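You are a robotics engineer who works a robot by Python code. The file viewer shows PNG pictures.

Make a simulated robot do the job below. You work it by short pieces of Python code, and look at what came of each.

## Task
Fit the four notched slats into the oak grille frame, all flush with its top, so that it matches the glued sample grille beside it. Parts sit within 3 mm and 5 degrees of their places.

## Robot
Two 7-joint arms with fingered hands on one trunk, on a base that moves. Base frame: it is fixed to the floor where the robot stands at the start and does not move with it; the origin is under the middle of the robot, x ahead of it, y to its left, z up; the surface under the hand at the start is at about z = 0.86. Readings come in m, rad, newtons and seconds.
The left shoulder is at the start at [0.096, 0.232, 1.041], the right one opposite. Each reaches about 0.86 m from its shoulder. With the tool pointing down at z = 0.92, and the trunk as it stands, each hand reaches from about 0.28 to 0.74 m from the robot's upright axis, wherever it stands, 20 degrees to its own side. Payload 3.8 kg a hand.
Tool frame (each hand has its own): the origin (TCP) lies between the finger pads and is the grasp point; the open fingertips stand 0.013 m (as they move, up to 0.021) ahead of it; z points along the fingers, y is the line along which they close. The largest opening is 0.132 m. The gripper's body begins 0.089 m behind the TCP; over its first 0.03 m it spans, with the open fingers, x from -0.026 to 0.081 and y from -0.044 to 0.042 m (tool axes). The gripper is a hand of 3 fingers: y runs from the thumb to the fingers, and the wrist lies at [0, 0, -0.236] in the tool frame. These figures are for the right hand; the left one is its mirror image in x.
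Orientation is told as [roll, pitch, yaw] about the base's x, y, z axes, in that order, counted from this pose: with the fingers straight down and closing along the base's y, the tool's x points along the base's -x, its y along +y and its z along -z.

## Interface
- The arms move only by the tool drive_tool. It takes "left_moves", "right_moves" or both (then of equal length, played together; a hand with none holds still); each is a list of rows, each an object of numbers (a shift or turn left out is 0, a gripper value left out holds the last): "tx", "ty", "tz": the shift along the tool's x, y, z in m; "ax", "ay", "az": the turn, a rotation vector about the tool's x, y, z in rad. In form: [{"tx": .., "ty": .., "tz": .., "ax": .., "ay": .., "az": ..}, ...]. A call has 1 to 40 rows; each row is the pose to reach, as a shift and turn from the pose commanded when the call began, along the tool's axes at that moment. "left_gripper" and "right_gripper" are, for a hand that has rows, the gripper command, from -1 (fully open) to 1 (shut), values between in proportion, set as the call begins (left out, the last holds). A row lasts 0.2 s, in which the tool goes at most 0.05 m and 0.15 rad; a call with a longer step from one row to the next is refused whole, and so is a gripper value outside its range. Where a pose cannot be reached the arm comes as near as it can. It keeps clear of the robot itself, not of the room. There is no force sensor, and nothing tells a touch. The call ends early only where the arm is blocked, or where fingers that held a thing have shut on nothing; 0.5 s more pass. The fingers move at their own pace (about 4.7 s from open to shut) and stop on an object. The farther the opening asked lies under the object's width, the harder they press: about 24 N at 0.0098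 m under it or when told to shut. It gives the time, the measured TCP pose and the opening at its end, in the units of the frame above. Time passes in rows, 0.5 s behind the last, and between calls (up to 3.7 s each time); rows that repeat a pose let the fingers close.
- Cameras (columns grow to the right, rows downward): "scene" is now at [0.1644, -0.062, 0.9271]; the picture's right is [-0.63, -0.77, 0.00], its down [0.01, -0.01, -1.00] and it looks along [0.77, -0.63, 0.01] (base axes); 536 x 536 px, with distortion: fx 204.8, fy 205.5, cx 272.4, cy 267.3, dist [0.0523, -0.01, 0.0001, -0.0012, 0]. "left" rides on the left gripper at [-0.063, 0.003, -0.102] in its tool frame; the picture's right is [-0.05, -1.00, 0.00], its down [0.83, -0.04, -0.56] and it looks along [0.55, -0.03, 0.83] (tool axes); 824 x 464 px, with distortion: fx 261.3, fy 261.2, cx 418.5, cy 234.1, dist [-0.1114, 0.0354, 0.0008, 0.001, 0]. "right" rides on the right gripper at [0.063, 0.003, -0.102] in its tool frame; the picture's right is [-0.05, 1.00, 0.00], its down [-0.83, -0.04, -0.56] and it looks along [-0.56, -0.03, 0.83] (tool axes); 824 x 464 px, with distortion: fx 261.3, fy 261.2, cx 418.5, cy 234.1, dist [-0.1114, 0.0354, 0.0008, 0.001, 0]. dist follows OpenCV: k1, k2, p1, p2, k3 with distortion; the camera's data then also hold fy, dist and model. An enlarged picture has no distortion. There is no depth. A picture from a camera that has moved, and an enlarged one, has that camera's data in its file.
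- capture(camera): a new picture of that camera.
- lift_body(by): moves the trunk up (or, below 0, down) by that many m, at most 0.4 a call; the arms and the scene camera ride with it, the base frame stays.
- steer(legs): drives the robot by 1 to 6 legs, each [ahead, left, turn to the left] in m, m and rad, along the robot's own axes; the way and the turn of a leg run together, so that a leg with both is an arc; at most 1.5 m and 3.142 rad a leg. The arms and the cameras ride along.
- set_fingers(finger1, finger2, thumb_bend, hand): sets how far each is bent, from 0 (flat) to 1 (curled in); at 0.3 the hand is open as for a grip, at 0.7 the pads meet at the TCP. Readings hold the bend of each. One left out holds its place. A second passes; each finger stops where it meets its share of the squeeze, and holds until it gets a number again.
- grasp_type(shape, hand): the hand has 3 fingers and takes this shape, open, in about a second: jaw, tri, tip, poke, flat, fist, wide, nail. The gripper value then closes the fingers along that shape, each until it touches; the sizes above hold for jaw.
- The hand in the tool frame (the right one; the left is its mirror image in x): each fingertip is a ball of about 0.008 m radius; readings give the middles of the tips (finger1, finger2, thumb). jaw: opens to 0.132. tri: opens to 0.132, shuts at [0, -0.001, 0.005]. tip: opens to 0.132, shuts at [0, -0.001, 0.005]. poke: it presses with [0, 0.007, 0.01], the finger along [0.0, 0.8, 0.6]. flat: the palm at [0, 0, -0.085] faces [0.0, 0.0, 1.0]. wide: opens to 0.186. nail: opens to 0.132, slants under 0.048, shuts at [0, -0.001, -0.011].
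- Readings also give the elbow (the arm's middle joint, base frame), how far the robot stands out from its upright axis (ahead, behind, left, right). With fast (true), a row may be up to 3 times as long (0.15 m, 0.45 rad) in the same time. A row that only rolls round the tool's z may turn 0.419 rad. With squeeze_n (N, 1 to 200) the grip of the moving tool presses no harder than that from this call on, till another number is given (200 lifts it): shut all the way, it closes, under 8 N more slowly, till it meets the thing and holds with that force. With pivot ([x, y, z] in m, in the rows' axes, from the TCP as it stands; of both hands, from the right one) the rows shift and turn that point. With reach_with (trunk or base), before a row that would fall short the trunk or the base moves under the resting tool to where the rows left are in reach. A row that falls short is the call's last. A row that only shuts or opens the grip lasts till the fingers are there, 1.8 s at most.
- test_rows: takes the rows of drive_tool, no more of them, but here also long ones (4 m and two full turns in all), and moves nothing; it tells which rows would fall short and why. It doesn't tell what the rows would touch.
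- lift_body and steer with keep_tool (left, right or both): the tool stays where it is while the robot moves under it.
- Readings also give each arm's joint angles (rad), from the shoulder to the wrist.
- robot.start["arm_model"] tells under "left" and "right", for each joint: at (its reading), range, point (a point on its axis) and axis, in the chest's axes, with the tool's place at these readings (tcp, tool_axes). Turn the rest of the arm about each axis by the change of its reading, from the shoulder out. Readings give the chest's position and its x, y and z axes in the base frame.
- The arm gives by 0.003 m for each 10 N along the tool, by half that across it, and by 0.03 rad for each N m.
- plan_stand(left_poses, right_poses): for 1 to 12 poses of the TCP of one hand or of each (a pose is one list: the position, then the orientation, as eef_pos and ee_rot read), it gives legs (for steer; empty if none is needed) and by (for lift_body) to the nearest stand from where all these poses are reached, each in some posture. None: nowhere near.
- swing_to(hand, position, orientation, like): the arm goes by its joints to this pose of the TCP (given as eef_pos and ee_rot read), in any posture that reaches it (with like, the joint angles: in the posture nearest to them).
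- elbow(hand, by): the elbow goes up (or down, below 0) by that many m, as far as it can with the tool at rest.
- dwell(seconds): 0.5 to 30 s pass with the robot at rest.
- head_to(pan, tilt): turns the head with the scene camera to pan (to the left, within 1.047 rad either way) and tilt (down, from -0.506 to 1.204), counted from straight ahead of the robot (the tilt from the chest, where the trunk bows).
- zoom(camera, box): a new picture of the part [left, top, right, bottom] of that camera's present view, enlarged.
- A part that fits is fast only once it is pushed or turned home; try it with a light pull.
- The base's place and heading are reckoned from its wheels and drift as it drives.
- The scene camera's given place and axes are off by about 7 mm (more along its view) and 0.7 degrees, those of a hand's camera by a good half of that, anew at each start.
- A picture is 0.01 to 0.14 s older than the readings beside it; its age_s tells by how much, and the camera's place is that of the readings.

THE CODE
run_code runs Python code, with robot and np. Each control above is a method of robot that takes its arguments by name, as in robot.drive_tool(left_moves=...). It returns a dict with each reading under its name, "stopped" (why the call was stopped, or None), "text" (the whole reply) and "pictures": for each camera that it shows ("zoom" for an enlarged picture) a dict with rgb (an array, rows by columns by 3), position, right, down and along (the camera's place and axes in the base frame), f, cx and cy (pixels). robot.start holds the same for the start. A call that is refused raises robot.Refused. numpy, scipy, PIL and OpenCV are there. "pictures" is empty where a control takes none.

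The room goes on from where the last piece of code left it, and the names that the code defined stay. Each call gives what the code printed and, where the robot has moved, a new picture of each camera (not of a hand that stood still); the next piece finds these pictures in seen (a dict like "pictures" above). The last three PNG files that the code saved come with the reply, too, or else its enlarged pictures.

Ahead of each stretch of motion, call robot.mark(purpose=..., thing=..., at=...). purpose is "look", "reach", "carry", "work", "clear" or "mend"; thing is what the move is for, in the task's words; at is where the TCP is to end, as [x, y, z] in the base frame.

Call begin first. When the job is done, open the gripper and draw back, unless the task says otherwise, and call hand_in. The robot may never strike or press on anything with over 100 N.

Request:
begin()

```text
The code runs in /workdir/runs/start0.
clock: 0.0
left_eef_pos: [0.4409, -0.0195, 1.0689]
left_ee_rot: [-0.001, -0.001, 0.0]
left_grip_width: 0.1319
left_shape: jaw
left_bend: [0.3, 0.3, 0.3]
left_fingertips: [[-0.0117, 0.0738, 0.0051], [0.0122, 0.0743, 0.0052], [0.0004, -0.0752, 0.0045]]
left_joint angles: [2.512, 0.693, -1.115, 1.466, -1.133, 1.93, -0.105]
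left_elbow: [0.3843, 0.2542, 1.1889]
right_eef_pos: [0.4187, -0.4414, 1.1167]
right_ee_rot: [-0.001, 0.0, -0.001]
right_grip_width: 0.132
right_shape: jaw
right_bend: [0.3, 0.3, 0.3]
right_fingertips: [[0.0116, 0.074, 0.0053], [-0.0119, 0.0738, 0.0052], [0.0004, -0.0752, 0.0045]]
right_joint angles: [0.459, 2.276, 0.463, 1.349, -0.944, 1.974, 1.808]
right_elbow: [0.1537, -0.4801, 1.2174]
trunk travel left (down, up): [-0.327, 0.154]
robot x, y, heading: [-0.0008, 0.0047, -0.002]
stands out: [0.526, 0.283, 0.319, 0.556]
chest position: [0.0503, 0.0004, 1.0265]
chest axes: [[0.859, 0.0, -0.5119], [0.0, 1.0, 0.0], [0.5119, 0.0, 0.859]]
head pan, tilt: [-0.686, -0.016]
at 0 s; pictures: scene, right, left
```

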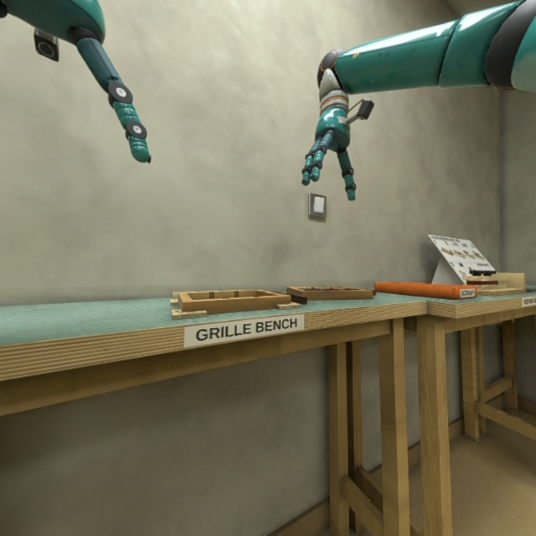

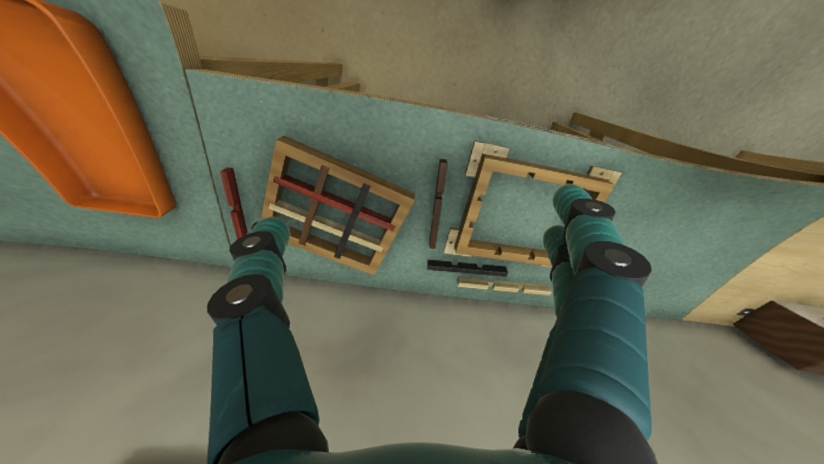

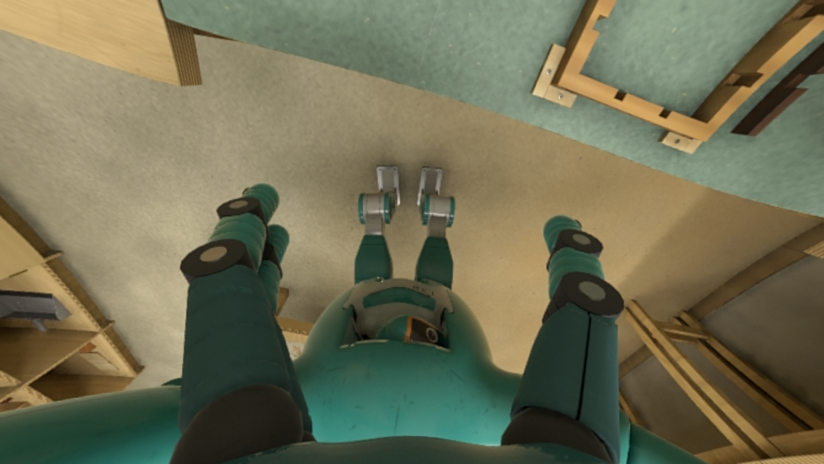

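```python
import json
print({k:(v if k not in('pictures',) else None) for k,v in robot.start.items() if k!='text'})
for k,p in robot.start['pictures'].items():
    print(k,{a:b for a,b in p.items() if a!='rgb'})
z1=robot.zoom(camera='right',box=[210,120,430,290])
z2=robot.zoom(camera='right',box=[410,120,640,310])
for z in (z1,z2):
    p=z['pictures']['zoom']; print(p['rgb'].shape,{a:b for a,b in p.items() if a!='rgb'})
```

```text
{'stopped': None, 'clock': 0.0, 'left_eef_pos': [0.4409, -0.0195, 1.0689], 'left_ee_rot': [-0.001, -0.001, 0.0], 'left_grip_width': 0.1319, 'left_shape': 'jaw', 'left_bend': [0.3, 0.3, 0.3], 'left_fingertips': [[-0.0117, 0.0738, 0.0051], [0.0122, 0.0743, 0.0052], [0.0004, -0.0752, 0.0045]], 'left_joint angles': [2.512, 0.693, -1.115, 1.466, -1.133, 1.93, -0.105], 'left_elbow': [0.3843, 0.2542, 1.1889], 'right_eef_pos': [0.4187, -0.4414, 1.1167], 'right_ee_rot': [-0.001, 0.0, -0.001], 'right_grip_width': 0.132, 'right_shape': 'jaw', 'right_bend': [0.3, 0.3, 0.3], 'right_fingertips': [[0.0116, 0.074, 0.0053], [-0.0119, 0.0738, 0.0052], [0.0004, -0.0752, 0.0045]], 'right_joint angles': [0.459, 2.276, 0.463, 1.349, -0.944, 1.974, 1.808], 'right_elbow': [0.1537, -0.4801, 1.2174], 'trunk travel left (down, up)': [-0.327, 0.154], 'robot x, y, heading': [-0.0008, 0.0047, -0.002], 'stands out': [0.526, 0.283, 0.319, 0.556], 'chest position': [0.0503, 0.0004, 1.0265], 'chest axes': [[0.859, 0.0, -0.5119], [0.0, 1.0, 0.0], [0.5119, 0.0, 0.859]], 'head pan, tilt': [-0.686, -0.016], 'pictures': None, 'arm_model': {'left': {'at': [2.51223, 0.69359, -1.11596, 1.46608, -1.13272, 1.92964, -0.10524], 'range': [[-1.15192, 2.96706], [-0.40143, 2.56563], [-2.56563, 2.56563], [0.03491, 2.51327], [-2.86234, 2.86234], [-2.00713, 2.00713], [-3.00197, 3.00197]], 'point':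 [[0.02, 0.1739, 0.0], [0.032, 0.232, 0.0352], [0.0846, 0.2461, 0.1152], [0.2027, 0.2509, 0.3097], [0.2102, 0.1694, 0.3668], [0.191, -0.0189, 0.4382], [0.2192, -0.019, 0.3909]], 'axis': [[0.0, -0.9553, -0.2955], [-0.8084, -0.1739, 0.5623], [-0.5436, -0.1458, -0.8266], [0.8254, -0.2716, -0.4949], [0.0947, 0.9309, -0.3529], [0.8541, 0.1061, 0.5092], [-0.5121, 0.0004, 0.8589]], 'slides': [False, False, False, False, False, False, False], 'tcp': [0.312, -0.019, 0.2352], 'tool_axes': [[-0.8589, -0.0011, -0.5121], [-0.0007, 1.0, -0.0009], [0.5121, -0.0004, -0.8589]]}, 'right': {'at': [0.45937, 2.27591, 0.46321, 1.34896, -0.94387, 1.97484, 1.80729], 'range': [[-1.15192, 2.96706], [-0.40143, 2.56563], [-2.56563, 2.56563], [0.03491, 2.51327], [-2.86234, 2.86234], [-2.00713, 2.00713], [-3.00197, 3.00197]], 'point': [[0.02, -0.1739, 0.0], [0.029, -0.2423, 0.002], [0.0121, -0.3171, 0.0609], [-0.009, -0.48, 0.2185], [0.0359, -0.4845, 0.3074], [0.1505, -0.4411, 0.4685], [0.1787, -0.4411, 0.4213]], 'axis': [[0.0, -0.9553, 0.2955], [-0.8964, -0.131, -0.4235], [-0.1747, -0.7736, 0.6091], [-0.765, 0.4961, 0.4106], [0.5663, 0.2144, 0.7959], [-0.2003, 0.9724, -0.1194], [0.5125, 0.0001, -0.8587]], 'slides': [False, False, False, False, False, False, False], 'tcp': [0.2716, -0.4411, 0.2655], 'tool_axes': [[-0.8587, 0.0012, -0.5125], [0.0009, 1.0, 0.0007], [0.5125, 0.0001, -0.8587]]}}}
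scene {'position': array([ 0.1644, -0.062 ,  0.9271]), 'right': array([-0.6337, -0.7736,  0.    ]), 'down': array([ 0.0116, -0.0095, -0.9999]), 'along': array([ 0.7735, -0.6336,  0.0149]), 'f': 204.8, 'cx': 272.4, 'cy': 267.3, 'fy': 205.5, 'dist': array([ 0.0523, -0.01  ,  0.0001, -0.0012,  0.    ]), 'model': 'radial', 'age_s': 0.026}
right {'position': array([ 0.3578, -0.4379,  1.218 ]), 'right': array([ 0.0541,  0.9985, -0.0013]), 'down': array([ 0.8301, -0.0443,  0.556 ]), 'along': array([ 0.5551, -0.0311, -0.8312]), 'f': 261.3, 'cx': 418.5, 'cy': 234.1, 'fy': 261.2, 'dist': array([-0.1114,  0.0354,  0.0008,  0.001 ,  0.    ]), 'model': 'radial', 'age_s': 0.032}
left {'position': array([ 0.5013, -0.0155,  1.1722]), 'right': array([ 0.053 , -0.9986,  0.0011]), 'down': array([-0.8297, -0.0434,  0.5567]), 'along': array([-0.5558, -0.0304, -0.8308]), 'f': 261.3, 'cx': 418.5, 'cy': 234.1, 'fy': 261.2, 'dist': array([-0.1114,  0.0354,  0.0008,  0.001 ,  0.    ]), 'model': 'radial', 'age_s': 0.018}
(460, 824, 3) {'position': array([ 0.3578, -0.4379,  1.218 ]), 'right': array([ 0.0541,  0.9985, -0.0013]), 'down': array([ 0.8301, -0.0443,  0.556 ]), 'along': array([ 0.5551, -0.0311, -0.8312]), 'f': 654.5, 'cx': 680.7, 'cy': 310.3, 'age_s': 0.032}
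(460, 824, 3) {'position': array([ 0.3578, -0.4379,  1.218 ]), 'right': array([ 0.0541,  0.9985, -0.0013]), 'down': array([ 0.8301, -0.0443,  0.556 ]), 'along': array([ 0.5551, -0.0311, -0.8312]), 'f': 584.7, 'cx': 153.4, 'cy': 277.4, 'age_s': 0.032}
at 0 s; pictures: 002_zoom.png, 003_zoom.png
```

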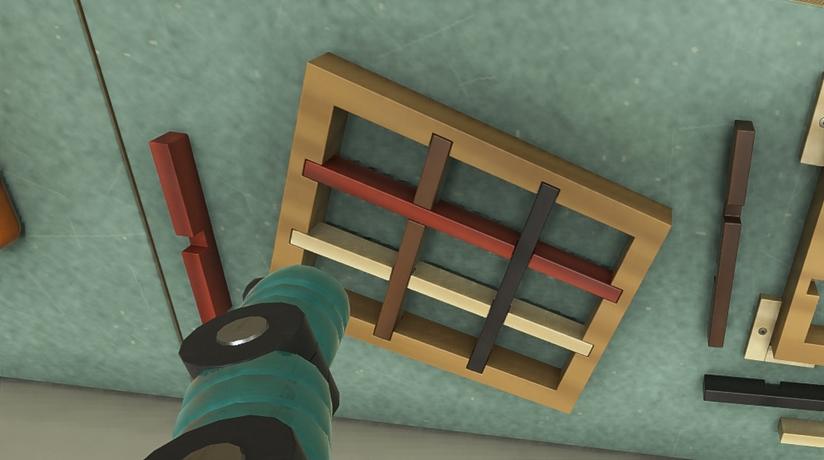

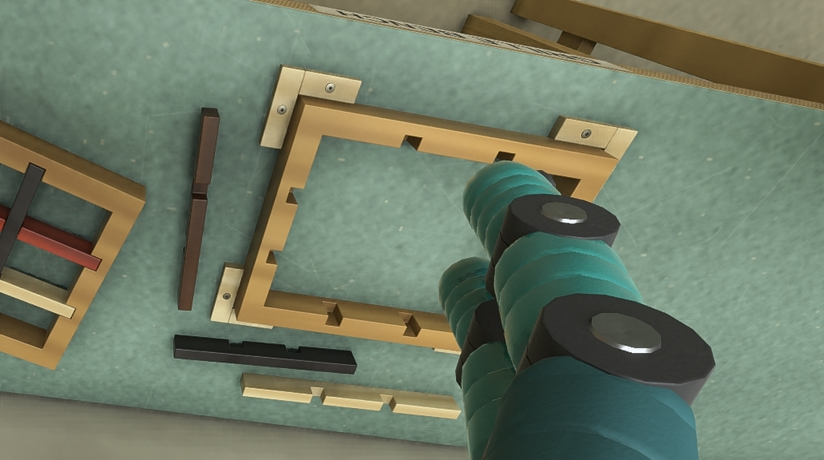

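```python
import cv2
from PIL import Image
Z={}
def zm(name,cam,box,save=True):
    z=robot.zoom(camera=cam,box=box)['pictures']['zoom']; Z[name]=z
    if save: Image.fromarray(z['rgb']).save(name+'.png')
    return z
zm('s0','right',[255,155,415,265])
zm('red0','right',[180,160,300,245])
zm('brown0','right',[380,152,500,255])
```

```text
at 0 s; pictures: s0.png, red0.png, brown0.png
```

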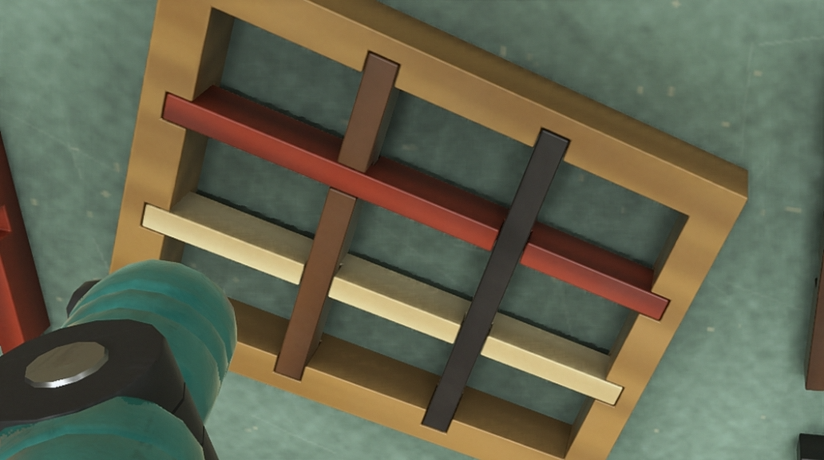

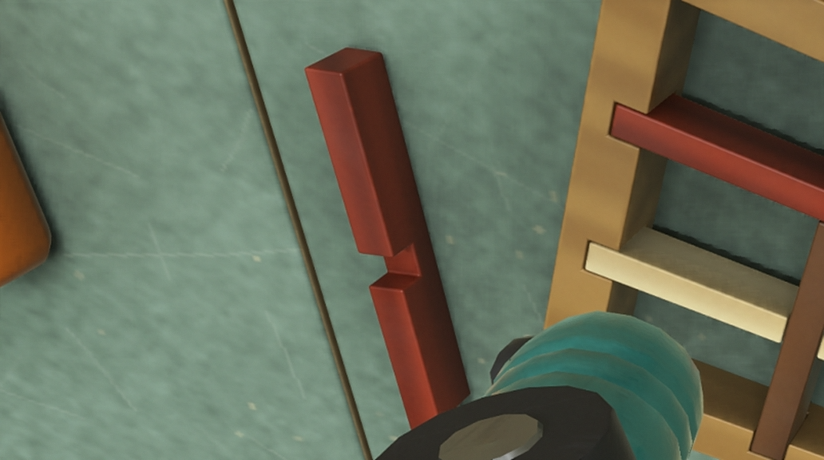

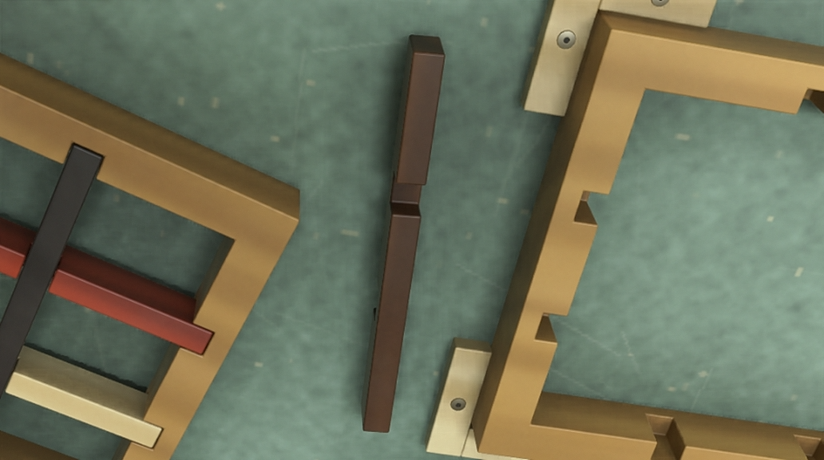

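```python
zm('bw0','right',[420,240,560,310])
zm('fl0','left',[520,0,824,170])
zm('sc0','scene',[160,260,390,340])
```

```text
at 0 s; pictures: bw0.png, fl0.png, sc0.png
```

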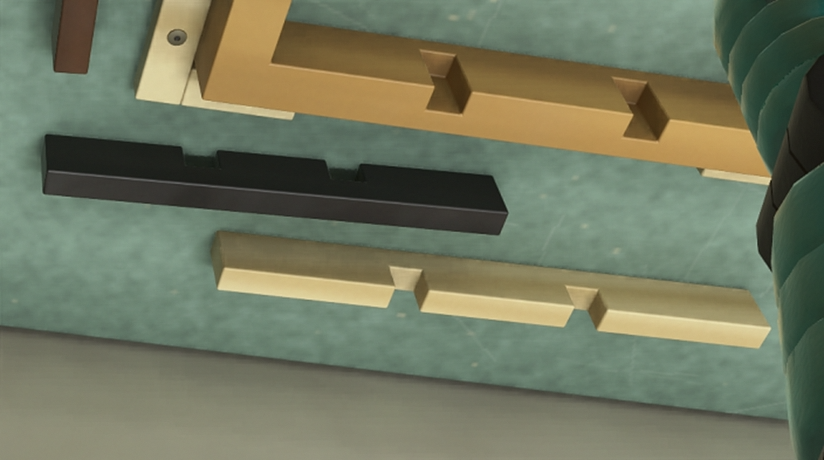

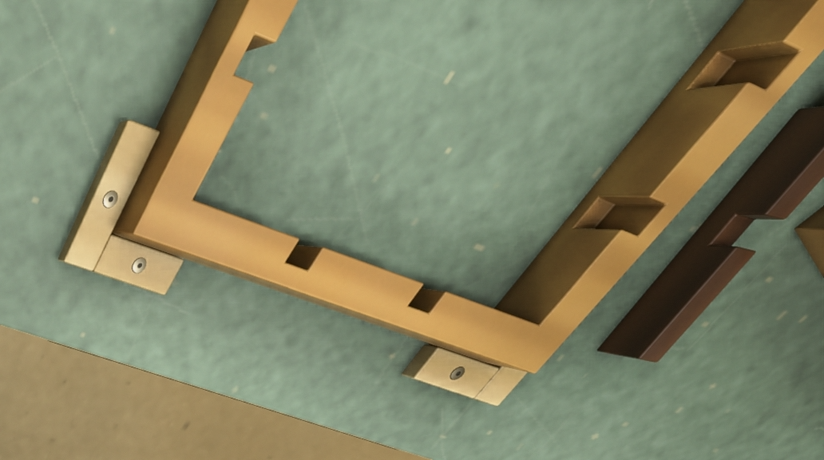

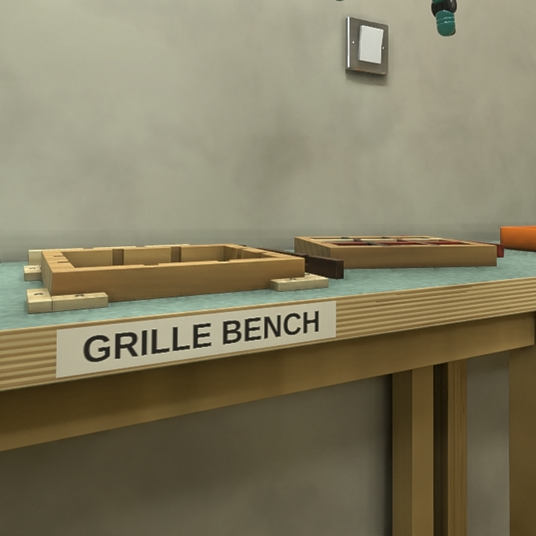

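```python
from scipy.spatial.transform import Rotation as Rot
from scipy.optimize import least_squares
np.set_printoptions(precision=4,suppress=True,linewidth=160)
def camR(p):
    M=np.array([p['right'],p['down'],p['along']]).T
    U,_,Vt=np.linalg.svd(M); return U@Vt
def ray(p,u,v):
    if 'dist' in p:
        K=np.array([[p['f'],0,p['cx']],[0,p['fy'],p['cy']],[0,0,1]])
        x,y=cv2.undistortPointsIter(np.array([[[u,v]]],float),K,np.array(p['dist']),None,None,(3,50,1e-9))[0,0]
    else: x,y=(u-p['cx'])/p['f'],(v-p['cy'])/p['f']
    d=camR(p)@np.array([x,y,1.]); return np.array(p['position']),d/np.linalg.norm(d)
def onz(p,u,v,z):
    o,d=ray(p,u,v); return o+d*(z-o[2])/d[2]
def proj(p,X):
    X=np.atleast_2d(X); c=(X-p['position'])@camR(p)
    x=c[:,0]/c[:,2]; y=c[:,1]/c[:,2]
    if 'dist' in p:
        k1,k2,p1,p2,k3=p['dist']; r2=x*x+y*y; s=1+k1*r2+k2*r2**2+k3*r2**3
        x,y=x*s+2*p1*x*y+p2*(r2+2*x*x), y*s+p1*(r2+2*y*y)+2*p2*x*y
    return np.c_[p['cx']+p['f']*x,p['cy']+p.get('fy',p['f'])*y]
def tri(*obs):
    A=np.zeros((3,3));b=np.zeros(3);rs=[ray(*o) for o in obs]
    for o,d in rs:
        M=np.eye(3)-np.outer(d,d);A+=M;b+=M@o
    X=np.linalg.solve(A,b)
    return X,[np.linalg.norm(np.cross(X-o,d)) for o,d in rs]
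Z['z1']=z1['pictures']['zoom'];Z['z2']=z2['pictures']['zoom']
print('inner corner near right',tri((Z['brown0'],645,89),(Z['fl0'],539,324)))
print('outer corner near right',tri((Z['brown0'],611,27),(Z['fl0'],535,372)))
print('screw',tri((Z['z2'],330,88),(Z['fl0'],458,373)))
print('screw2',tri((Z['z2'],586,133),(Z['fl0'],139,265)))
print('outer corner near left',tri((Z['z2'],617,157),(Z['fl0'],134,233)))
print('brown top end',tri((Z['brown0'],414,52),(Z['fl0'],657,361)),tri((Z['brown0'],444,54),(Z['fl0'],639,359)))
print('brown bottom end',tri((Z['brown0'],440,37),(Z['fl0'],598,350)))
print('scene: corner', tri((Z['z2'],617,157),(Z['fl0'],134,233),(Z['sc0'],51,272)),tri((Z['brown0'],611,27),(Z['fl0'],535,372),(Z['sc0'],304,258)))
```

```text
inner corner near right (array([ 0.479 , -0.3434,  0.8822]), [np.float64(0.00663915338240276), np.float64(0.006639153382402822)])
outer corner near right (array([ 0.46  , -0.3553,  0.8821]), [np.float64(0.006250594471872309), np.float64(0.0062505944718724135)])
screw (array([ 0.456 , -0.3373,  0.8673]), [np.float64(0.006844117102213804), np.float64(0.006844117102213804)])
screw2 (array([ 0.4919, -0.1749,  0.8658]), [np.float64(0.0077990779204191825), np.float64(0.007799077920419004)])
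outer corner near left (array([ 0.503 , -0.1614,  0.8799]), [np.float64(0.007345998583594113), np.float64(0.00734599858359402)])
brown top end (array([ 0.4663, -0.4128,  0.8767]), [np.float64(0.006155258907397982), np.float64(0.0061552589073979305)]) (array([ 0.467 , -0.4037,  0.8771]), [np.float64(0.006426143038132691), np.float64(0.006426143038132751)])
brown bottom end (array([ 0.4674, -0.4034,  0.8601]), [np.float64(0.006301985289246978), np.float64(0.006301985289247075)])
scene: corner (array([ 0.5035, -0.1602,  0.8787]), [np.float64(0.007489102083540207), np.float64(0.007390621493738377), np.float64(0.0017470184583564918)]) (array([ 0.4611, -0.3547,  0.8787]), [np.float64(0.006225307573224791), np.float64(0.007069606305389527), np.float64(0.0031727650379952048)])
at 0 s; pictures: none, as the robot has not moved
```

```python
def ortho(ps,c,yaw,hx,hy,z,res=0.0005):
    # image up = local +x, image left = local +y
    nx,ny=int(2*hx/res),int(2*hy/res)
    a=hx-(np.arange(nx)+.5)*res; b=hy-(np.arange(ny)+.5)*res
    A,B=np.meshgrid(a,b,indexing='ij')
    cs,sn=np.cos(yaw),np.sin(yaw)
    X=np.stack([c[0]+cs*A-sn*B,c[1]+sn*A+cs*B,np.full_like(A,z)],-1).reshape(-1,3)
    out=np.zeros((nx,ny,3),np.uint8)
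    for p in ps:
        uv=proj(p,X).reshape(nx,ny,2).astype(np.float32)
        h,w=p['rgb'].shape[:2]
        m=(uv[...,0]>=0)&(uv[...,0]<w-1)&(uv[...,1]>=0)&(uv[...,1]<h-1)
        im=cv2.remap(np.ascontiguousarray(p['rgb']),uv[...,0],uv[...,1],cv2.INTER_CUBIC)
        out[m]=im[m]
    return out
R0=robot.start['pictures']['right']; L0=robot.start['pictures']['left']; S0=robot.start['pictures']['scene']
im=ortho([R0,Z['z1'],Z['z2'],Z['s0'],Z['red0'],Z['brown0'],Z['bw0']],(0.6,-0.45),0,0.3,0.45,0.88,0.00075)
for x in np.arange(0.3,0.91,0.1):
    r=int((0.9-x)/0.00075); cv2.line(im,(0,r),(1200,r),(255,255,0),1); cv2.putText(im,'%.1f'%x,(2,r-3),0,0.5,(255,255,0))
for y in np.arange(-0.9,0.01,0.1):
    r=int((0-y)/0.00075); cv2.line(im,(r,0),(r,800),(255,255,0),1); cv2.putText(im,'%.1f'%y,(r+2,14),0,0.5,(255,255,0))
Image.fromarray(im).save('map.png')
zm('sc1','scene',[380,215,536,320])
zm('sc2','scene',[280,90,390,210])
```

```text
at 0 s; pictures: map.png, sc1.png, sc2.png
```

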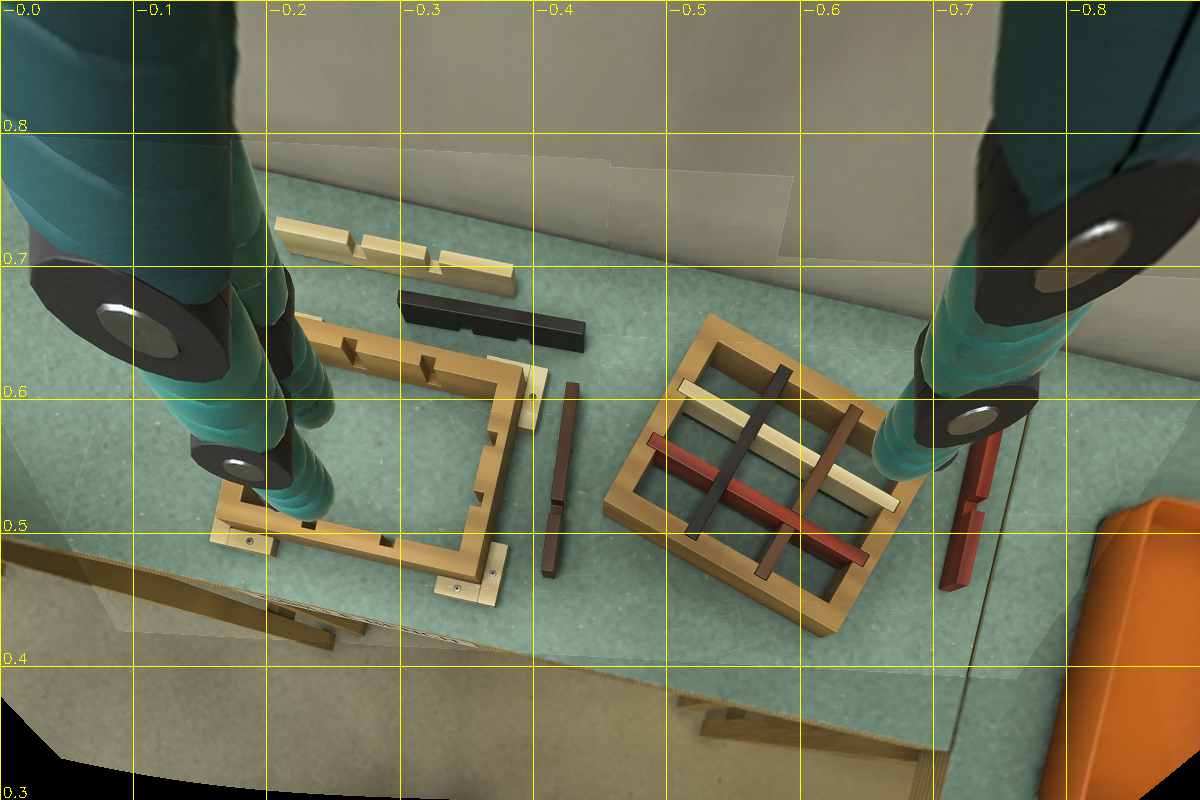

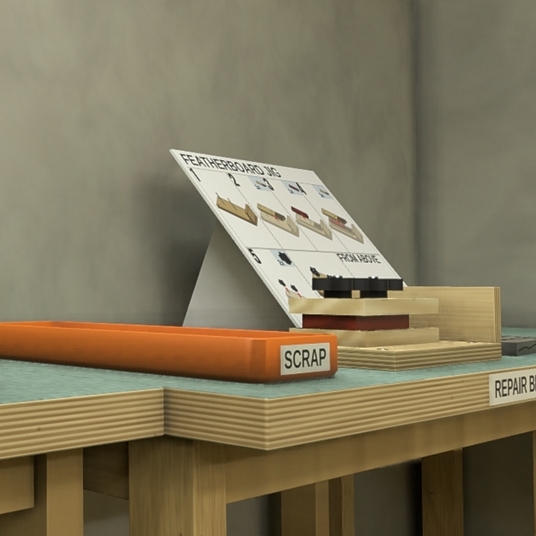

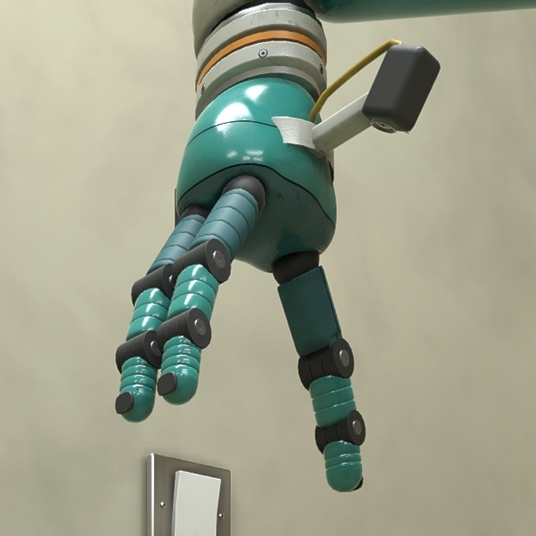

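```python
def tiles(cam,box,w=128,h=72,ov=0.2):
    l,t,r,b=box; out=[]
    W,H=(536,536) if cam=='scene' else (824,464)
    if cam=='scene': w=h=88
    l=max(l,0);t=max(t,0);r=min(r,W);b=min(b,H)
    nx=max(1,int(np.ceil((r-l-w)/(w*(1-ov))))+1); ny=max(1,int(np.ceil((b-t-h)/(h*(1-ov))))+1)
    xs=np.linspace(l,r-w,nx) if nx>1 else [np.clip((l+r-w)/2,0,W-w)]
    ys=np.linspace(t,b-h,ny) if ny>1 else [np.clip((t+b-h)/2,0,H-h)]
    for y in ys:
        for x in xs:
            out.append(robot.zoom(camera=cam,box=[int(x),int(y),int(x)+w,int(y)+h])['pictures']['zoom'])
    return out
T0=tiles('right',[205,125,635,305])
TL0=tiles('left',[520,0,824,165])
print(len(T0),[round(t['f']) for t in T0])
th=np.radians(-12.5)
Image.fromarray(ortho([R0]+T0,(0.565,-0.275),th,0.11,0.13,0.882,0.00025)).save('a.png')
Image.fromarray(ortho([R0]+T0,(0.545,-0.58),np.radians(-28),0.11,0.13,0.882,0.00025)).save('b.png')
Image.fromarray(ortho([L0]+TL0,(0.565,-0.275),th,0.11,0.13,0.882,0.00025)).save('c.png')
```

```text
12 [1483, 1570, 1572, 1492, 1503, 1628, 1628, 1514, 1501, 1622, 1625, 1511]
at 0 s; pictures: a.png, b.png, c.png
```

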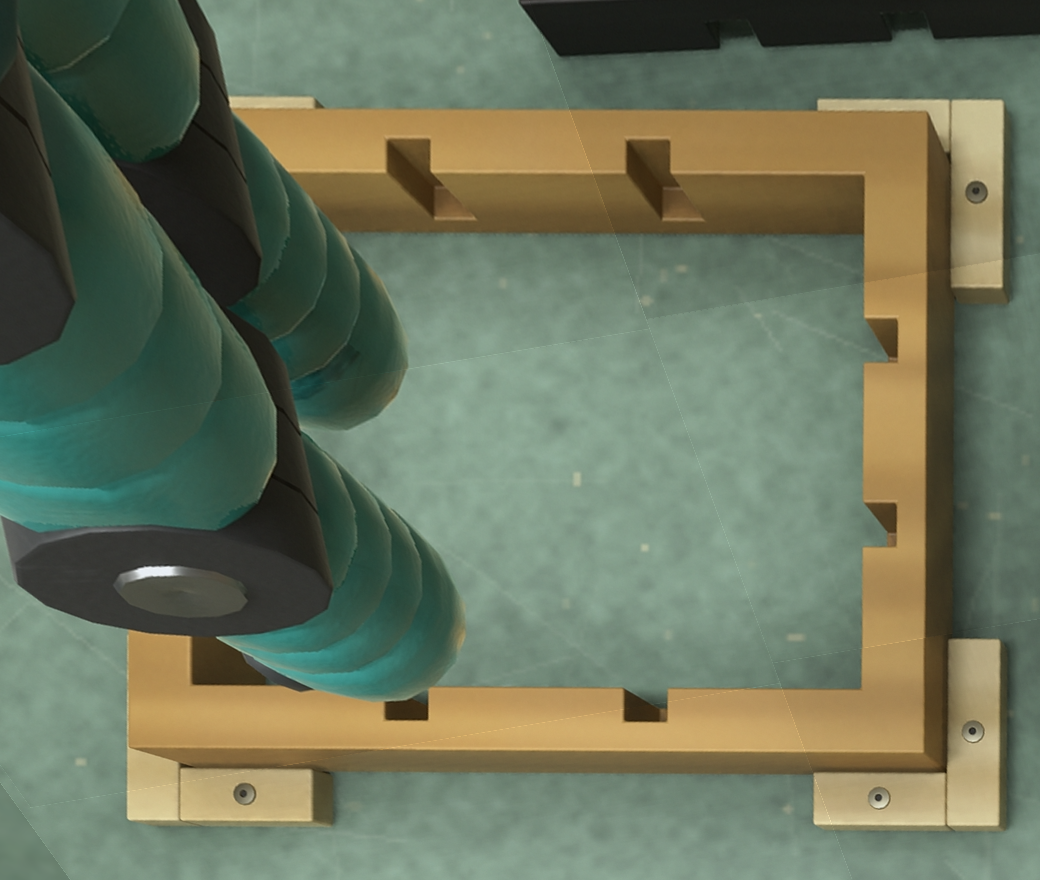

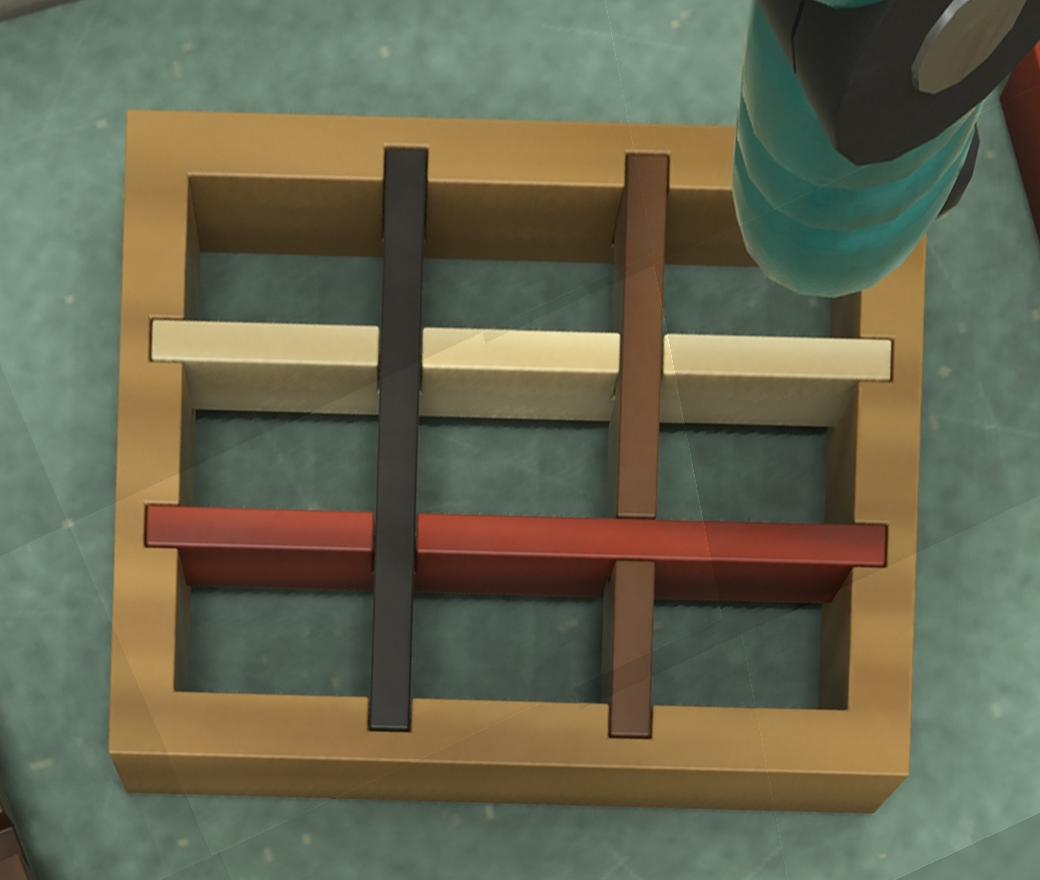

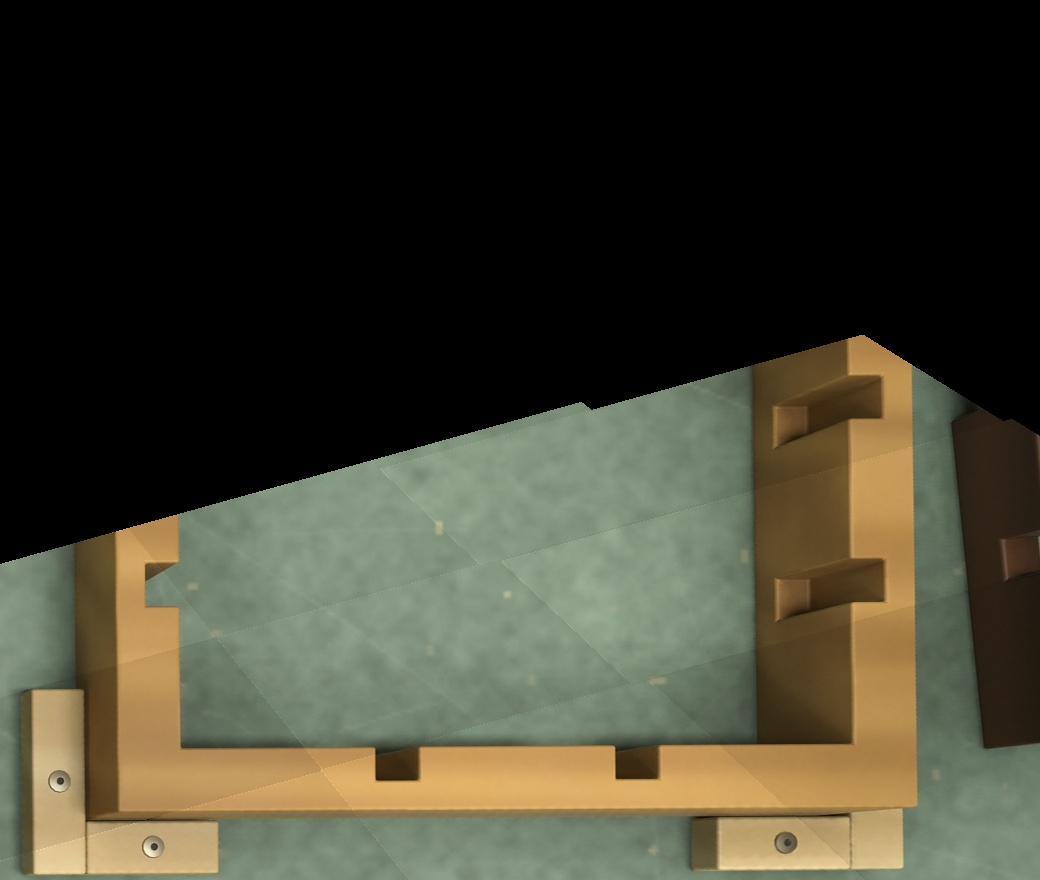

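```python
d=np.radians
poses=[[0.725,-0.297,0.878,0,0,d(78)],[0.725,-0.297,0.98,0,0,d(78)],[0.587,-0.28,0.882,0,0,d(77.5)],
[0.543,-0.42,0.878,0,0,d(172)],[0.558,-0.305,0.882,0,0,d(167.5)],
[0.55,-0.745,0.878,0,0,d(168)],[0.55,-0.745,0.97,0,0,d(168)],[0.542,-0.27,0.882,0,0,d(77.5)],
[0.67,-0.37,0.878,0,0,d(80)],[0.571,-0.245,0.885,0,0,d(167.5)]]
r=robot.plan_stand(right_poses=poses); print(r['text'])
# wall distance by plane sweep between scene and right cameras
U=np.array([np.cos(th),np.sin(th),0]);V=np.array([-np.sin(th),np.cos(th),0])
for uv in [(0,327),(800,416)]:
    X=onz(Z['bw0'],*uv,0.86); print('back edge',X,X@U,X@V)
X=onz(Z['bw0'],490,310,0.878); print('pale',X,X@U,X@V)
zm('w1','scene',[400,330,536,480]); zm('w2','scene',[0,250,130,380]); zm('w3','right',[640,230,824,390])
```

```text
legs: [[0.225, -0.15, 0.0]]
by: 0.0
back edge [ 0.7361 -0.4559  0.86  ] 0.817309130971941 -0.28580431334713846
back edge [ 0.7967 -0.1707  0.86  ] 0.8147406501641402 0.005815720790541216
pale [ 0.7176 -0.2966  0.878 ] 0.7648191083911652 -0.13428453869465476
at 0 s; pictures: scene, w1.png, w2.png, w3.png
```

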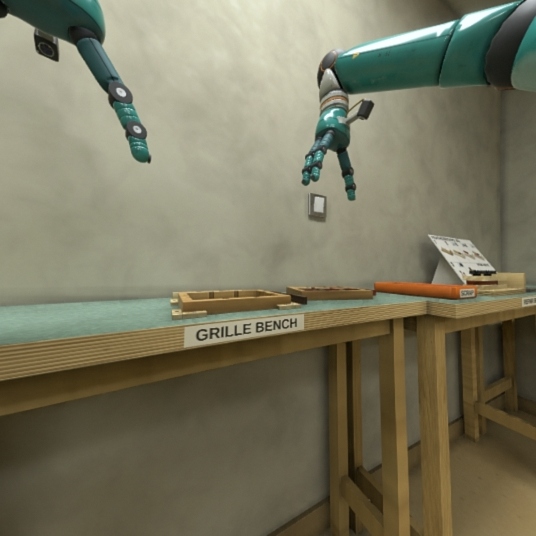

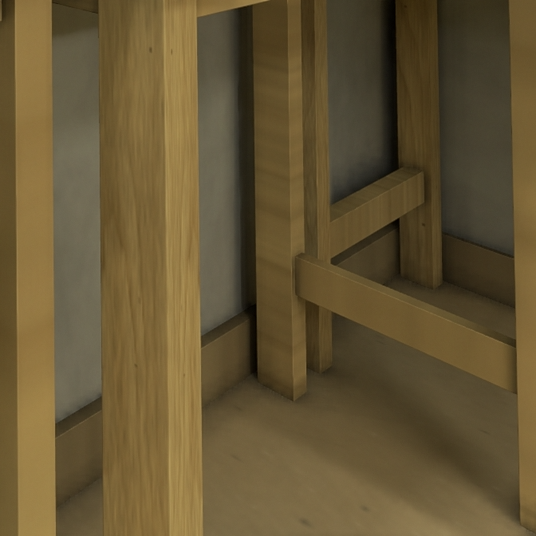

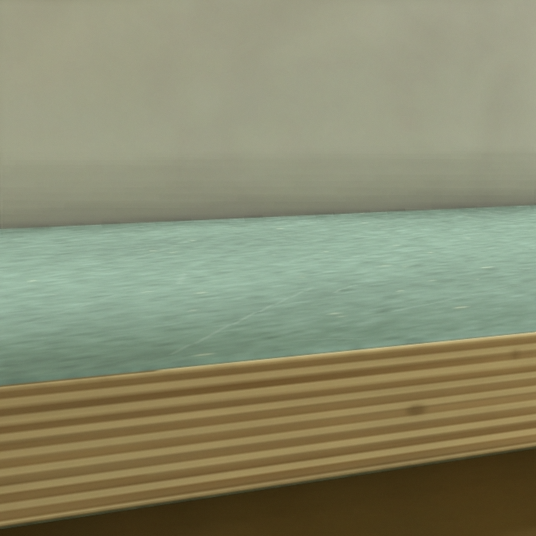

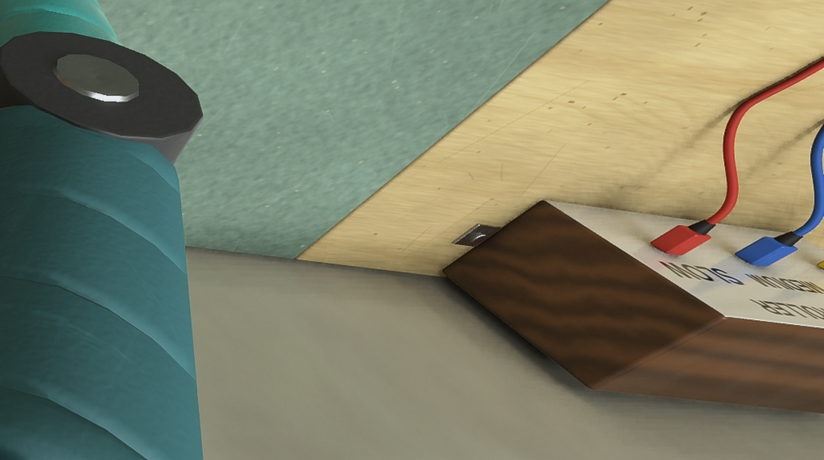

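```python
for uv in [(202,405),(56,507),(375,285)]:
    X=onz(Z['w1'],*uv,0.0); print('skirting',X,X@U,X@V)
def wallimg(p,u,v0=-0.55,v1=0.05,z0=0.9,z1=1.1,res=0.002):
    vs=np.arange(v1,v0,-res); zs=np.arange(z1,z0,-res)
    Zz,Vv=np.meshgrid(zs,vs,indexing='ij')
    X=u*U+Vv[...,None]*V+Zz[...,None]*np.array([0,0,1])
    uv=proj(p,X.reshape(-1,3)).reshape(*Zz.shape,2).astype(np.float32)
    return cv2.remap(p['rgb'].astype(np.float32).mean(2),uv[...,0],uv[...,1],cv2.INTER_LINEAR)
def hp(a): return cv2.GaussianBlur(a,(0,0),2)-cv2.GaussianBlur(a,(0,0),8)
for u in np.arange(0.80,0.92,0.01):
    a=hp(wallimg(R0,u,-0.46,-0.02,0.92,1.06));b=hp(wallimg(S0,u,-0.46,-0.02,0.92,1.06))
    print(round(u,3),round(np.corrcoef(a.ravel(),b.ravel())[0,1],2),end='; ')
AM=robot.start['arm_model']
def fk(side,q,cp,cR):
    m=AM[side]; R=np.eye(3); t=np.zeros(3); pts=[]
    for i in range(7):
        a=np.array(m['axis'][i]);p=np.array(m['point'][i]); pts.append(cp+cR@(R@p+t))
        Ri=Rot.from_rotvec(a/np.linalg.norm(a)*(q[i]-m['at'][i])).as_matrix()
        t=R@(p-Ri@p)+t; R=R@Ri
    return cp+cR@(R@np.array(m['tcp'])+t), cR@R@np.array(m['tool_axes']).T, pts
RD=np.diag([-1.,1,-1])
def rpy2R(r): return Rot.from_euler('xyz',r).as_matrix()@RD
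def R2rpy(R): return Rot.from_matrix(R@RD).as_euler('xyz')
cp0=np.array(robot.start['chest position']);cR0=np.array(robot.start['chest axes']).T
q0=np.array(robot.start['right_joint angles'])
print(); print(fk('right',q0,cp0,cR0)[:2])
def ik(side,P,R,qi,cp,cR):
    rg=np.array(AM[side]['range'])
    def f(q):
        p,Rr,_=fk(side,q,cp,cR)
        return np.r_[(p-P)*100,Rot.from_matrix(Rr@R.T).as_rotvec()*20,(q-qi)*0.05]
    s=least_squares(f,np.clip(qi,rg[:,0]+.011,rg[:,1]-.011),bounds=(rg[:,0]+.01,rg[:,1]-.01))
    return s.x,np.linalg.norm(s.fun[:6])
for sh in ([0.14,-0.08,0.0],[0.16,-0.10,0.14]):
    q=q0.copy(); print(sh)
    for P in poses:
        q,e=ik('right',np.array(P[:3]),rpy2R(P[3:]),q,cp0+sh,cR0); print(np.round(P,2),q.round(2),round(e,3),fk('right',q,cp0+sh,cR0)[2][3].round(2))
```

```text
skirting [ 0.4677 -1.5431  0.    ] 0.7905616192210456 -1.4052611478958565
skirting [ 0.5456 -1.1881  0.    ] 0.7897926817823425 -1.0418498029004042
skirting [ 0.3335 -2.1493  0.    ] 0.790829277996116 -2.026190297068135
0.8 -0.06; 0.81 -0.07; 0.82 -0.03; 0.83 -0.02; 0.84 -0.05; 0.85 -0.09; 0.86 -0.11; 0.87 -0.11; 0.88 -0.1; 0.89 -0.08; 0.9 -0.07; 0.91 -0.06; 
(array([ 0.4197, -0.4407,  1.1154]), array([[-1.    ,  0.0021,  0.001 ],
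       [ 0.0021,  1.    , -0.    ],
       [-0.001 ,  0.    , -1.    ]]))
[0.14, -0.08, 0.0]
[ 0.72 -0.3   0.88  0.    0.    1.36] [-0.89  2.56  1.57  1.45 -1.3   1.44  0.94] 2.519 [ 0.45 -0.5   1.12]
[ 0.72 -0.3   0.98  0.    0.    1.36] [-0.7   2.56  1.57  1.35 -1.21  1.61  0.9 ] 3.116 [ 0.44 -0.49  1.15]
[ 0.59 -0.28  0.88  0.    0.    1.35] [-0.76  2.42  1.51  1.93 -1.23  1.47  1.29] 0.0 [ 0.42 -0.53  1.14]
[ 0.54 -0.42  0.88  0.    0.    3.  ] [-0.81  1.99  1.49  2.07 -1.28  1.52 -0.65] 0.0 [ 0.31 -0.61  1.12]
[ 0.56 -0.3   0.88  0.    0.    2.92] [-0.76  2.3   1.52  2.06 -1.24  1.48 -0.27] 0.0 [ 0.39 -0.55  1.14]
[ 0.55 -0.74  0.88  0.    0.    2.93] [-0.91  1.87  1.32  1.11 -1.28  1.56 -1.68] 0.0 [ 0.28 -0.62  1.11]
[ 0.55 -0.74  0.97  0.    0.    2.93] [-0.74  1.93  1.47  0.94 -1.43  1.85 -1.73] 0.0 [ 0.29 -0.62  1.12]
[ 0.54 -0.27  0.88  0.    0.    1.35] [-0.6   2.38  1.38  2.11 -1.18  1.4   1.4 ] 0.001 [ 0.41 -0.53  1.16]
[ 0.67 -0.37  0.88  0.    0.    1.4 ] [-0.73  2.41  1.33  1.56 -1.2   1.45  0.84] 0.0 [ 0.42 -0.53  1.14]
[ 0.57 -0.24  0.88  0.    0.    2.92] [-0.72  2.49  1.51  1.97 -1.21  1.45 -0.17] 0.0 [ 0.43 -0.51  1.15]
[0.16, -0.1, 0.14]
[ 0.72 -0.3   0.88  0.    0.    1.36] [-1.14  2.56  1.53  1.62 -1.48  1.13  1.07] 3.706 [ 0.48 -0.53  1.2 ]
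[ 0.72 -0.3   0.98  0.    0.    1.36] [-0.95  2.56  1.57  1.56 -1.34  1.36  1.04] 2.46 [ 0.48 -0.52  1.24]
[ 0.59 -0.28  0.88  0.    0.    1.35] [-1.07  2.53  1.47  2.03 -1.55  1.22  1.47] 0.0 [ 0.47 -0.54  1.22]
[ 0.54 -0.42  0.88  0.    0.    3.  ] [-1.14  2.09  1.39  2.18 -1.59  1.15 -0.48] 0.0 [ 0.36 -0.62  1.24]
[ 0.56 -0.3   0.88  0.    0.    2.92] [-1.08  2.42  1.44  2.15 -1.58  1.21 -0.08] 0.0 [ 0.45 -0.56  1.22]
[ 0.55 -0.74  0.88  0.    0.    2.93] [-1.14  1.89  1.11  1.31 -1.12  1.09 -1.64] 0.001 [ 0.3  -0.65  1.24]
[ 0.55 -0.74  0.97  0.    0.    2.93] [-1.04  1.79  1.32  1.33 -1.26  1.4  -1.59] 0.0 [ 0.27 -0.65  1.25]
[ 0.54 -0.27  0.88  0.    0.    1.35] [-1.04  2.51  1.43  2.19 -1.6   1.2   1.62] 0.001 [ 0.47 -0.54  1.23]
[ 0.67 -0.37  0.88  0.    0.    1.4 ] [-1.12  2.46  1.46  1.68 -1.45  1.21  0.99] 0.0 [ 0.46 -0.55  1.22]
[ 0.57 -0.24  0.88  0.    0.    2.92] [-1.14  2.56  1.57  2.09 -1.6   1.25  0.  ] 0.971 [ 0.48 -0.53  1.21]
at 0 s; pictures: none, as the robot has not moved
```

```python
def Rz(a): return Rot.from_euler('z',a).as_matrix()
def toolR(yaw,roll=0,pitch=0):
    # roll about tool x, pitch about tool y
    return Rz(yaw)@RD@Rot.from_euler('x',roll).as_matrix()@Rot.from_euler('y',pitch).as_matrix()
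print(toolR(d(78),d(10))[:,2]@U)
rg=np.array(AM['right']['range'])
def ikm(P,R,qi,cp,cR):
    mid=rg.mean(1);hw=(rg[:,1]-rg[:,0])/2
    def f(q):
        p,Rr,_=fk('right',q,cp,cR)
        m=hw-np.abs(q-mid)
        return np.r_[(p-P)*100,Rot.from_matrix(Rr@R.T).as_rotvec()*20,(q-qi)*0.01,np.maximum(0,0.4-m)*0.3]
    s=least_squares(f,qi,max_nfev=40)
    return s.x,np.linalg.norm(s.fun[:6]),(hw-np.abs(s.x-mid)).min()
PR=[(np.array(P[:3]),toolR(P[5],d(10) if i<3 else 0)) for i,P in enumerate(poses)]
for bx,by,h,dz in [(0.18,-0.05,0,0),(0.16,-0.10,0.2,0),(0.14,-0.12,0.3,0),(0.16,-0.10,0.2,0.1),(0.14,-0.12,0.3,0.1)]:
    cp=Rz(h)@cp0+[bx,by,dz];cR=Rz(h)@cR0;q=q0.copy();print(bx,by,h,dz)
    for P,R in PR:
        q,e,m=ikm(P,R,q,cp,cR);print('  ',P.round(2),q.round(2),round(e,2),round(m,2))
# torso front from the left camera
for z in (0.7,0.8,0.86): print(z,onz(L0,400,279,z))
print('feet',onz(L0,388,166,0.02))
for uv in [(0,325),(400,452)]:
    X=onz(Z['fl0'],*uv,0.86); print('front edge',X,X@U)
```

```text
0.17364156567641253
0.18 -0.05 0 0
   [ 0.72 -0.3   0.88] [-0.77  2.45  1.43  1.7  -1.39  1.37  1.08] 0.0 0.12
   [ 0.72 -0.3   0.98] [-0.64  2.47  1.55  1.56 -1.3   1.61  1.01] 0.0 0.1
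   [ 0.59 -0.28  0.88] [-0.75  2.23  1.55  2.25 -1.4   1.44  1.45] 0.0 0.26
   [ 0.54 -0.42  0.88] [-0.75  1.83  1.45  2.17 -1.28  1.56 -0.7 ] 0.0 0.34
   [ 0.56 -0.3   0.88] [-0.75  2.15  1.53  2.21 -1.23  1.49 -0.27] 0.0 0.31
   [ 0.55 -0.74  0.88] [-0.75  1.78  1.2   1.12 -1.33  1.6  -1.76] 0.0 0.4
   [ 0.55 -0.74  0.97] [-0.78  1.85  1.53  0.95 -1.48  1.88 -1.81] 0.0 0.13
   [ 0.54 -0.27  0.88] [-0.75  2.23  1.56  2.26 -1.22  1.47  1.44] 0.0 0.25
   [ 0.67 -0.37  0.88] [-0.76  2.25  1.39  1.73 -1.25  1.48  0.86] 0.0 0.31
   [ 0.57 -0.24  0.88] [-0.75  2.34  1.57  2.15 -1.22  1.47 -0.13] 0.0 0.22
0.16 -0.1 0.2 0
   [ 0.72 -0.3   0.88] [-0.76  2.28  1.41  1.81 -1.41  1.4   1.22] 0.0 0.29
   [ 0.72 -0.3   0.98] [-0.54  2.3   1.43  1.67 -1.28  1.63  1.14] 0.0 0.26
   [ 0.59 -0.28  0.88] [-0.74  2.12  1.54  2.33 -1.4   1.48  1.61] 0.0 0.18
   [ 0.54 -0.42  0.88] [-0.75  1.64  1.48  2.31 -1.28  1.6  -0.54] 0.0 0.21
   [ 0.56 -0.3   0.88] [-0.75  2.02  1.54  2.3  -1.23  1.51 -0.1 ] 0.0 0.21
   [ 0.55 -0.74  0.88] [-0.79  1.43  1.36  1.38 -1.45  1.69 -1.61] 0.0 0.32
   [ 0.55 -0.74  0.97] [-0.89  1.51  1.67  1.25 -1.47  1.92 -1.65] 0.0 0.09
   [ 0.54 -0.27  0.88] [-0.75  2.12  1.58  2.34 -1.21  1.49  1.61] 0.0 0.17
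   [ 0.67 -0.37  0.88] [-0.75  2.06  1.39  1.87 -1.28  1.51  1.01] 0.0 0.4
   [ 0.57 -0.24  0.88] [-0.75  2.23  1.56  2.22 -1.22  1.48  0.03] 0.0 0.29
0.14 -0.12 0.3 0
   [ 0.72 -0.3   0.88] [-0.7   2.2   1.33  1.82 -1.41  1.4   1.25] 0.0 0.36
   [ 0.72 -0.3   0.98] [-0.44  2.23  1.3   1.68 -1.28  1.63  1.16] 0.0 0.33
   [ 0.59 -0.28  0.88] [-0.74  2.05  1.53  2.33 -1.4   1.5   1.65] 0.0 0.18
   [ 0.54 -0.42  0.88] [-0.76  1.56  1.49  2.32 -1.28  1.63 -0.5 ] 0.0 0.19
   [ 0.56 -0.3   0.88] [-0.75  1.95  1.53  2.31 -1.24  1.53 -0.06] 0.0 0.21
   [ 0.55 -0.74  0.88] [-0.82  1.32  1.39  1.43 -1.47  1.71 -1.57] 0.0 0.3
   [ 0.55 -0.74  0.97] [-0.93  1.4   1.69  1.29 -1.47  1.92 -1.61] 0.0 0.09
   [ 0.54 -0.27  0.88] [-0.75  2.05  1.56  2.34 -1.22  1.5   1.65] 0.0 0.17
   [ 0.67 -0.37  0.88] [-0.75  1.97  1.38  1.88 -1.29  1.53  1.04] 0.0 0.4
   [ 0.57 -0.24  0.88] [-0.75  2.16  1.55  2.22 -1.22  1.5   0.06] 0.0 0.3
0.16 -0.1 0.2 0.1
   [ 0.72 -0.3   0.88] [-0.66  2.38  0.98  1.85 -1.45  1.04  1.29] 0.01 0.19
   [ 0.72 -0.3   0.98] [-0.76  2.28  1.41  1.81 -1.41  1.41  1.22] 0.0 0.29
   [ 0.59 -0.28  0.88] [-0.76  2.2   1.19  2.38 -1.68  1.21  1.74] 0.0 0.14
   [ 0.54 -0.42  0.88] [-0.76  1.68  1.11  2.35 -1.54  1.32 -0.51] 0.0 0.16
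   [ 0.56 -0.3   0.88] [-0.76  2.09  1.18  2.35 -1.49  1.22 -0.04] 0.0 0.16
   [ 0.55 -0.74  0.88] [-0.75  1.43  1.03  1.42 -1.42  1.39 -1.6 ] 0.0 0.4
   [ 0.55 -0.74  0.97] [-0.78  1.43  1.33  1.39 -1.45  1.67 -1.61] 0.0 0.34
   [ 0.54 -0.27  0.88] [-0.76  2.2   1.21  2.39 -1.49  1.2   1.68] 0.0 0.12
   [ 0.67 -0.37  0.88] [-0.75  2.12  1.08  1.91 -1.36  1.19  1.03] 0.0 0.4
   [ 0.57 -0.24  0.88] [-0.77  2.3   1.24  2.27 -1.44  1.19  0.09] 0.0 0.24
0.14 -0.12 0.3 0.1
   [ 0.72 -0.3   0.88] [ 1.21  1.44 -0.59  1.98 -1.81  1.61  1.33] 0.0 0.4
   [ 0.72 -0.3   0.98] [ 1.76  1.62 -1.    1.97 -1.53  1.61  1.31] 0.0 0.4
   [ 0.59 -0.28  0.88] [ 1.09  1.54 -0.5   2.48 -1.75  1.63  1.75] 0.0 0.03
   [ 0.54 -0.42  0.88] [-0.76  1.59  1.11  2.37 -1.55  1.35 -0.47] 0.0 0.15
   [ 0.56 -0.3   0.88] [-0.76  2.01  1.16  2.36 -1.49  1.23 -0.01] 0.0 0.16
   [ 0.55 -0.74  0.88] [-0.75  1.3   1.08  1.47 -1.48  1.44 -1.57] 0.0 0.4
   [ 0.55 -0.74  0.97] [-0.81  1.32  1.37  1.44 -1.47  1.69 -1.57] 0.0 0.32
   [ 0.54 -0.27  0.88] [-0.76  2.13  1.19  2.39 -1.5   1.21  1.71] 0.0 0.12
   [ 0.67 -0.37  0.88] [-0.75  2.03  1.07  1.92 -1.38  1.21  1.06] 0.0 0.4
   [ 0.57 -0.24  0.88] [-0.76  2.23  1.21  2.27 -1.45  1.2   0.11] 0.0 0.25
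0.7 [0.0497 0.0058 0.7   ]
0.8 [0.1454 0.0013 0.8   ]
0.86 [ 0.2028 -0.0014  0.86  ]
feet [0.0963 0.101  0.02  ]
front edge [ 0.4577 -0.1207  0.86  ] 0.47297717025574887
front edge [ 0.4102 -0.337   0.86  ] 0.4734635248703864
at 0 s; pictures: none, as the robot has not moved
```

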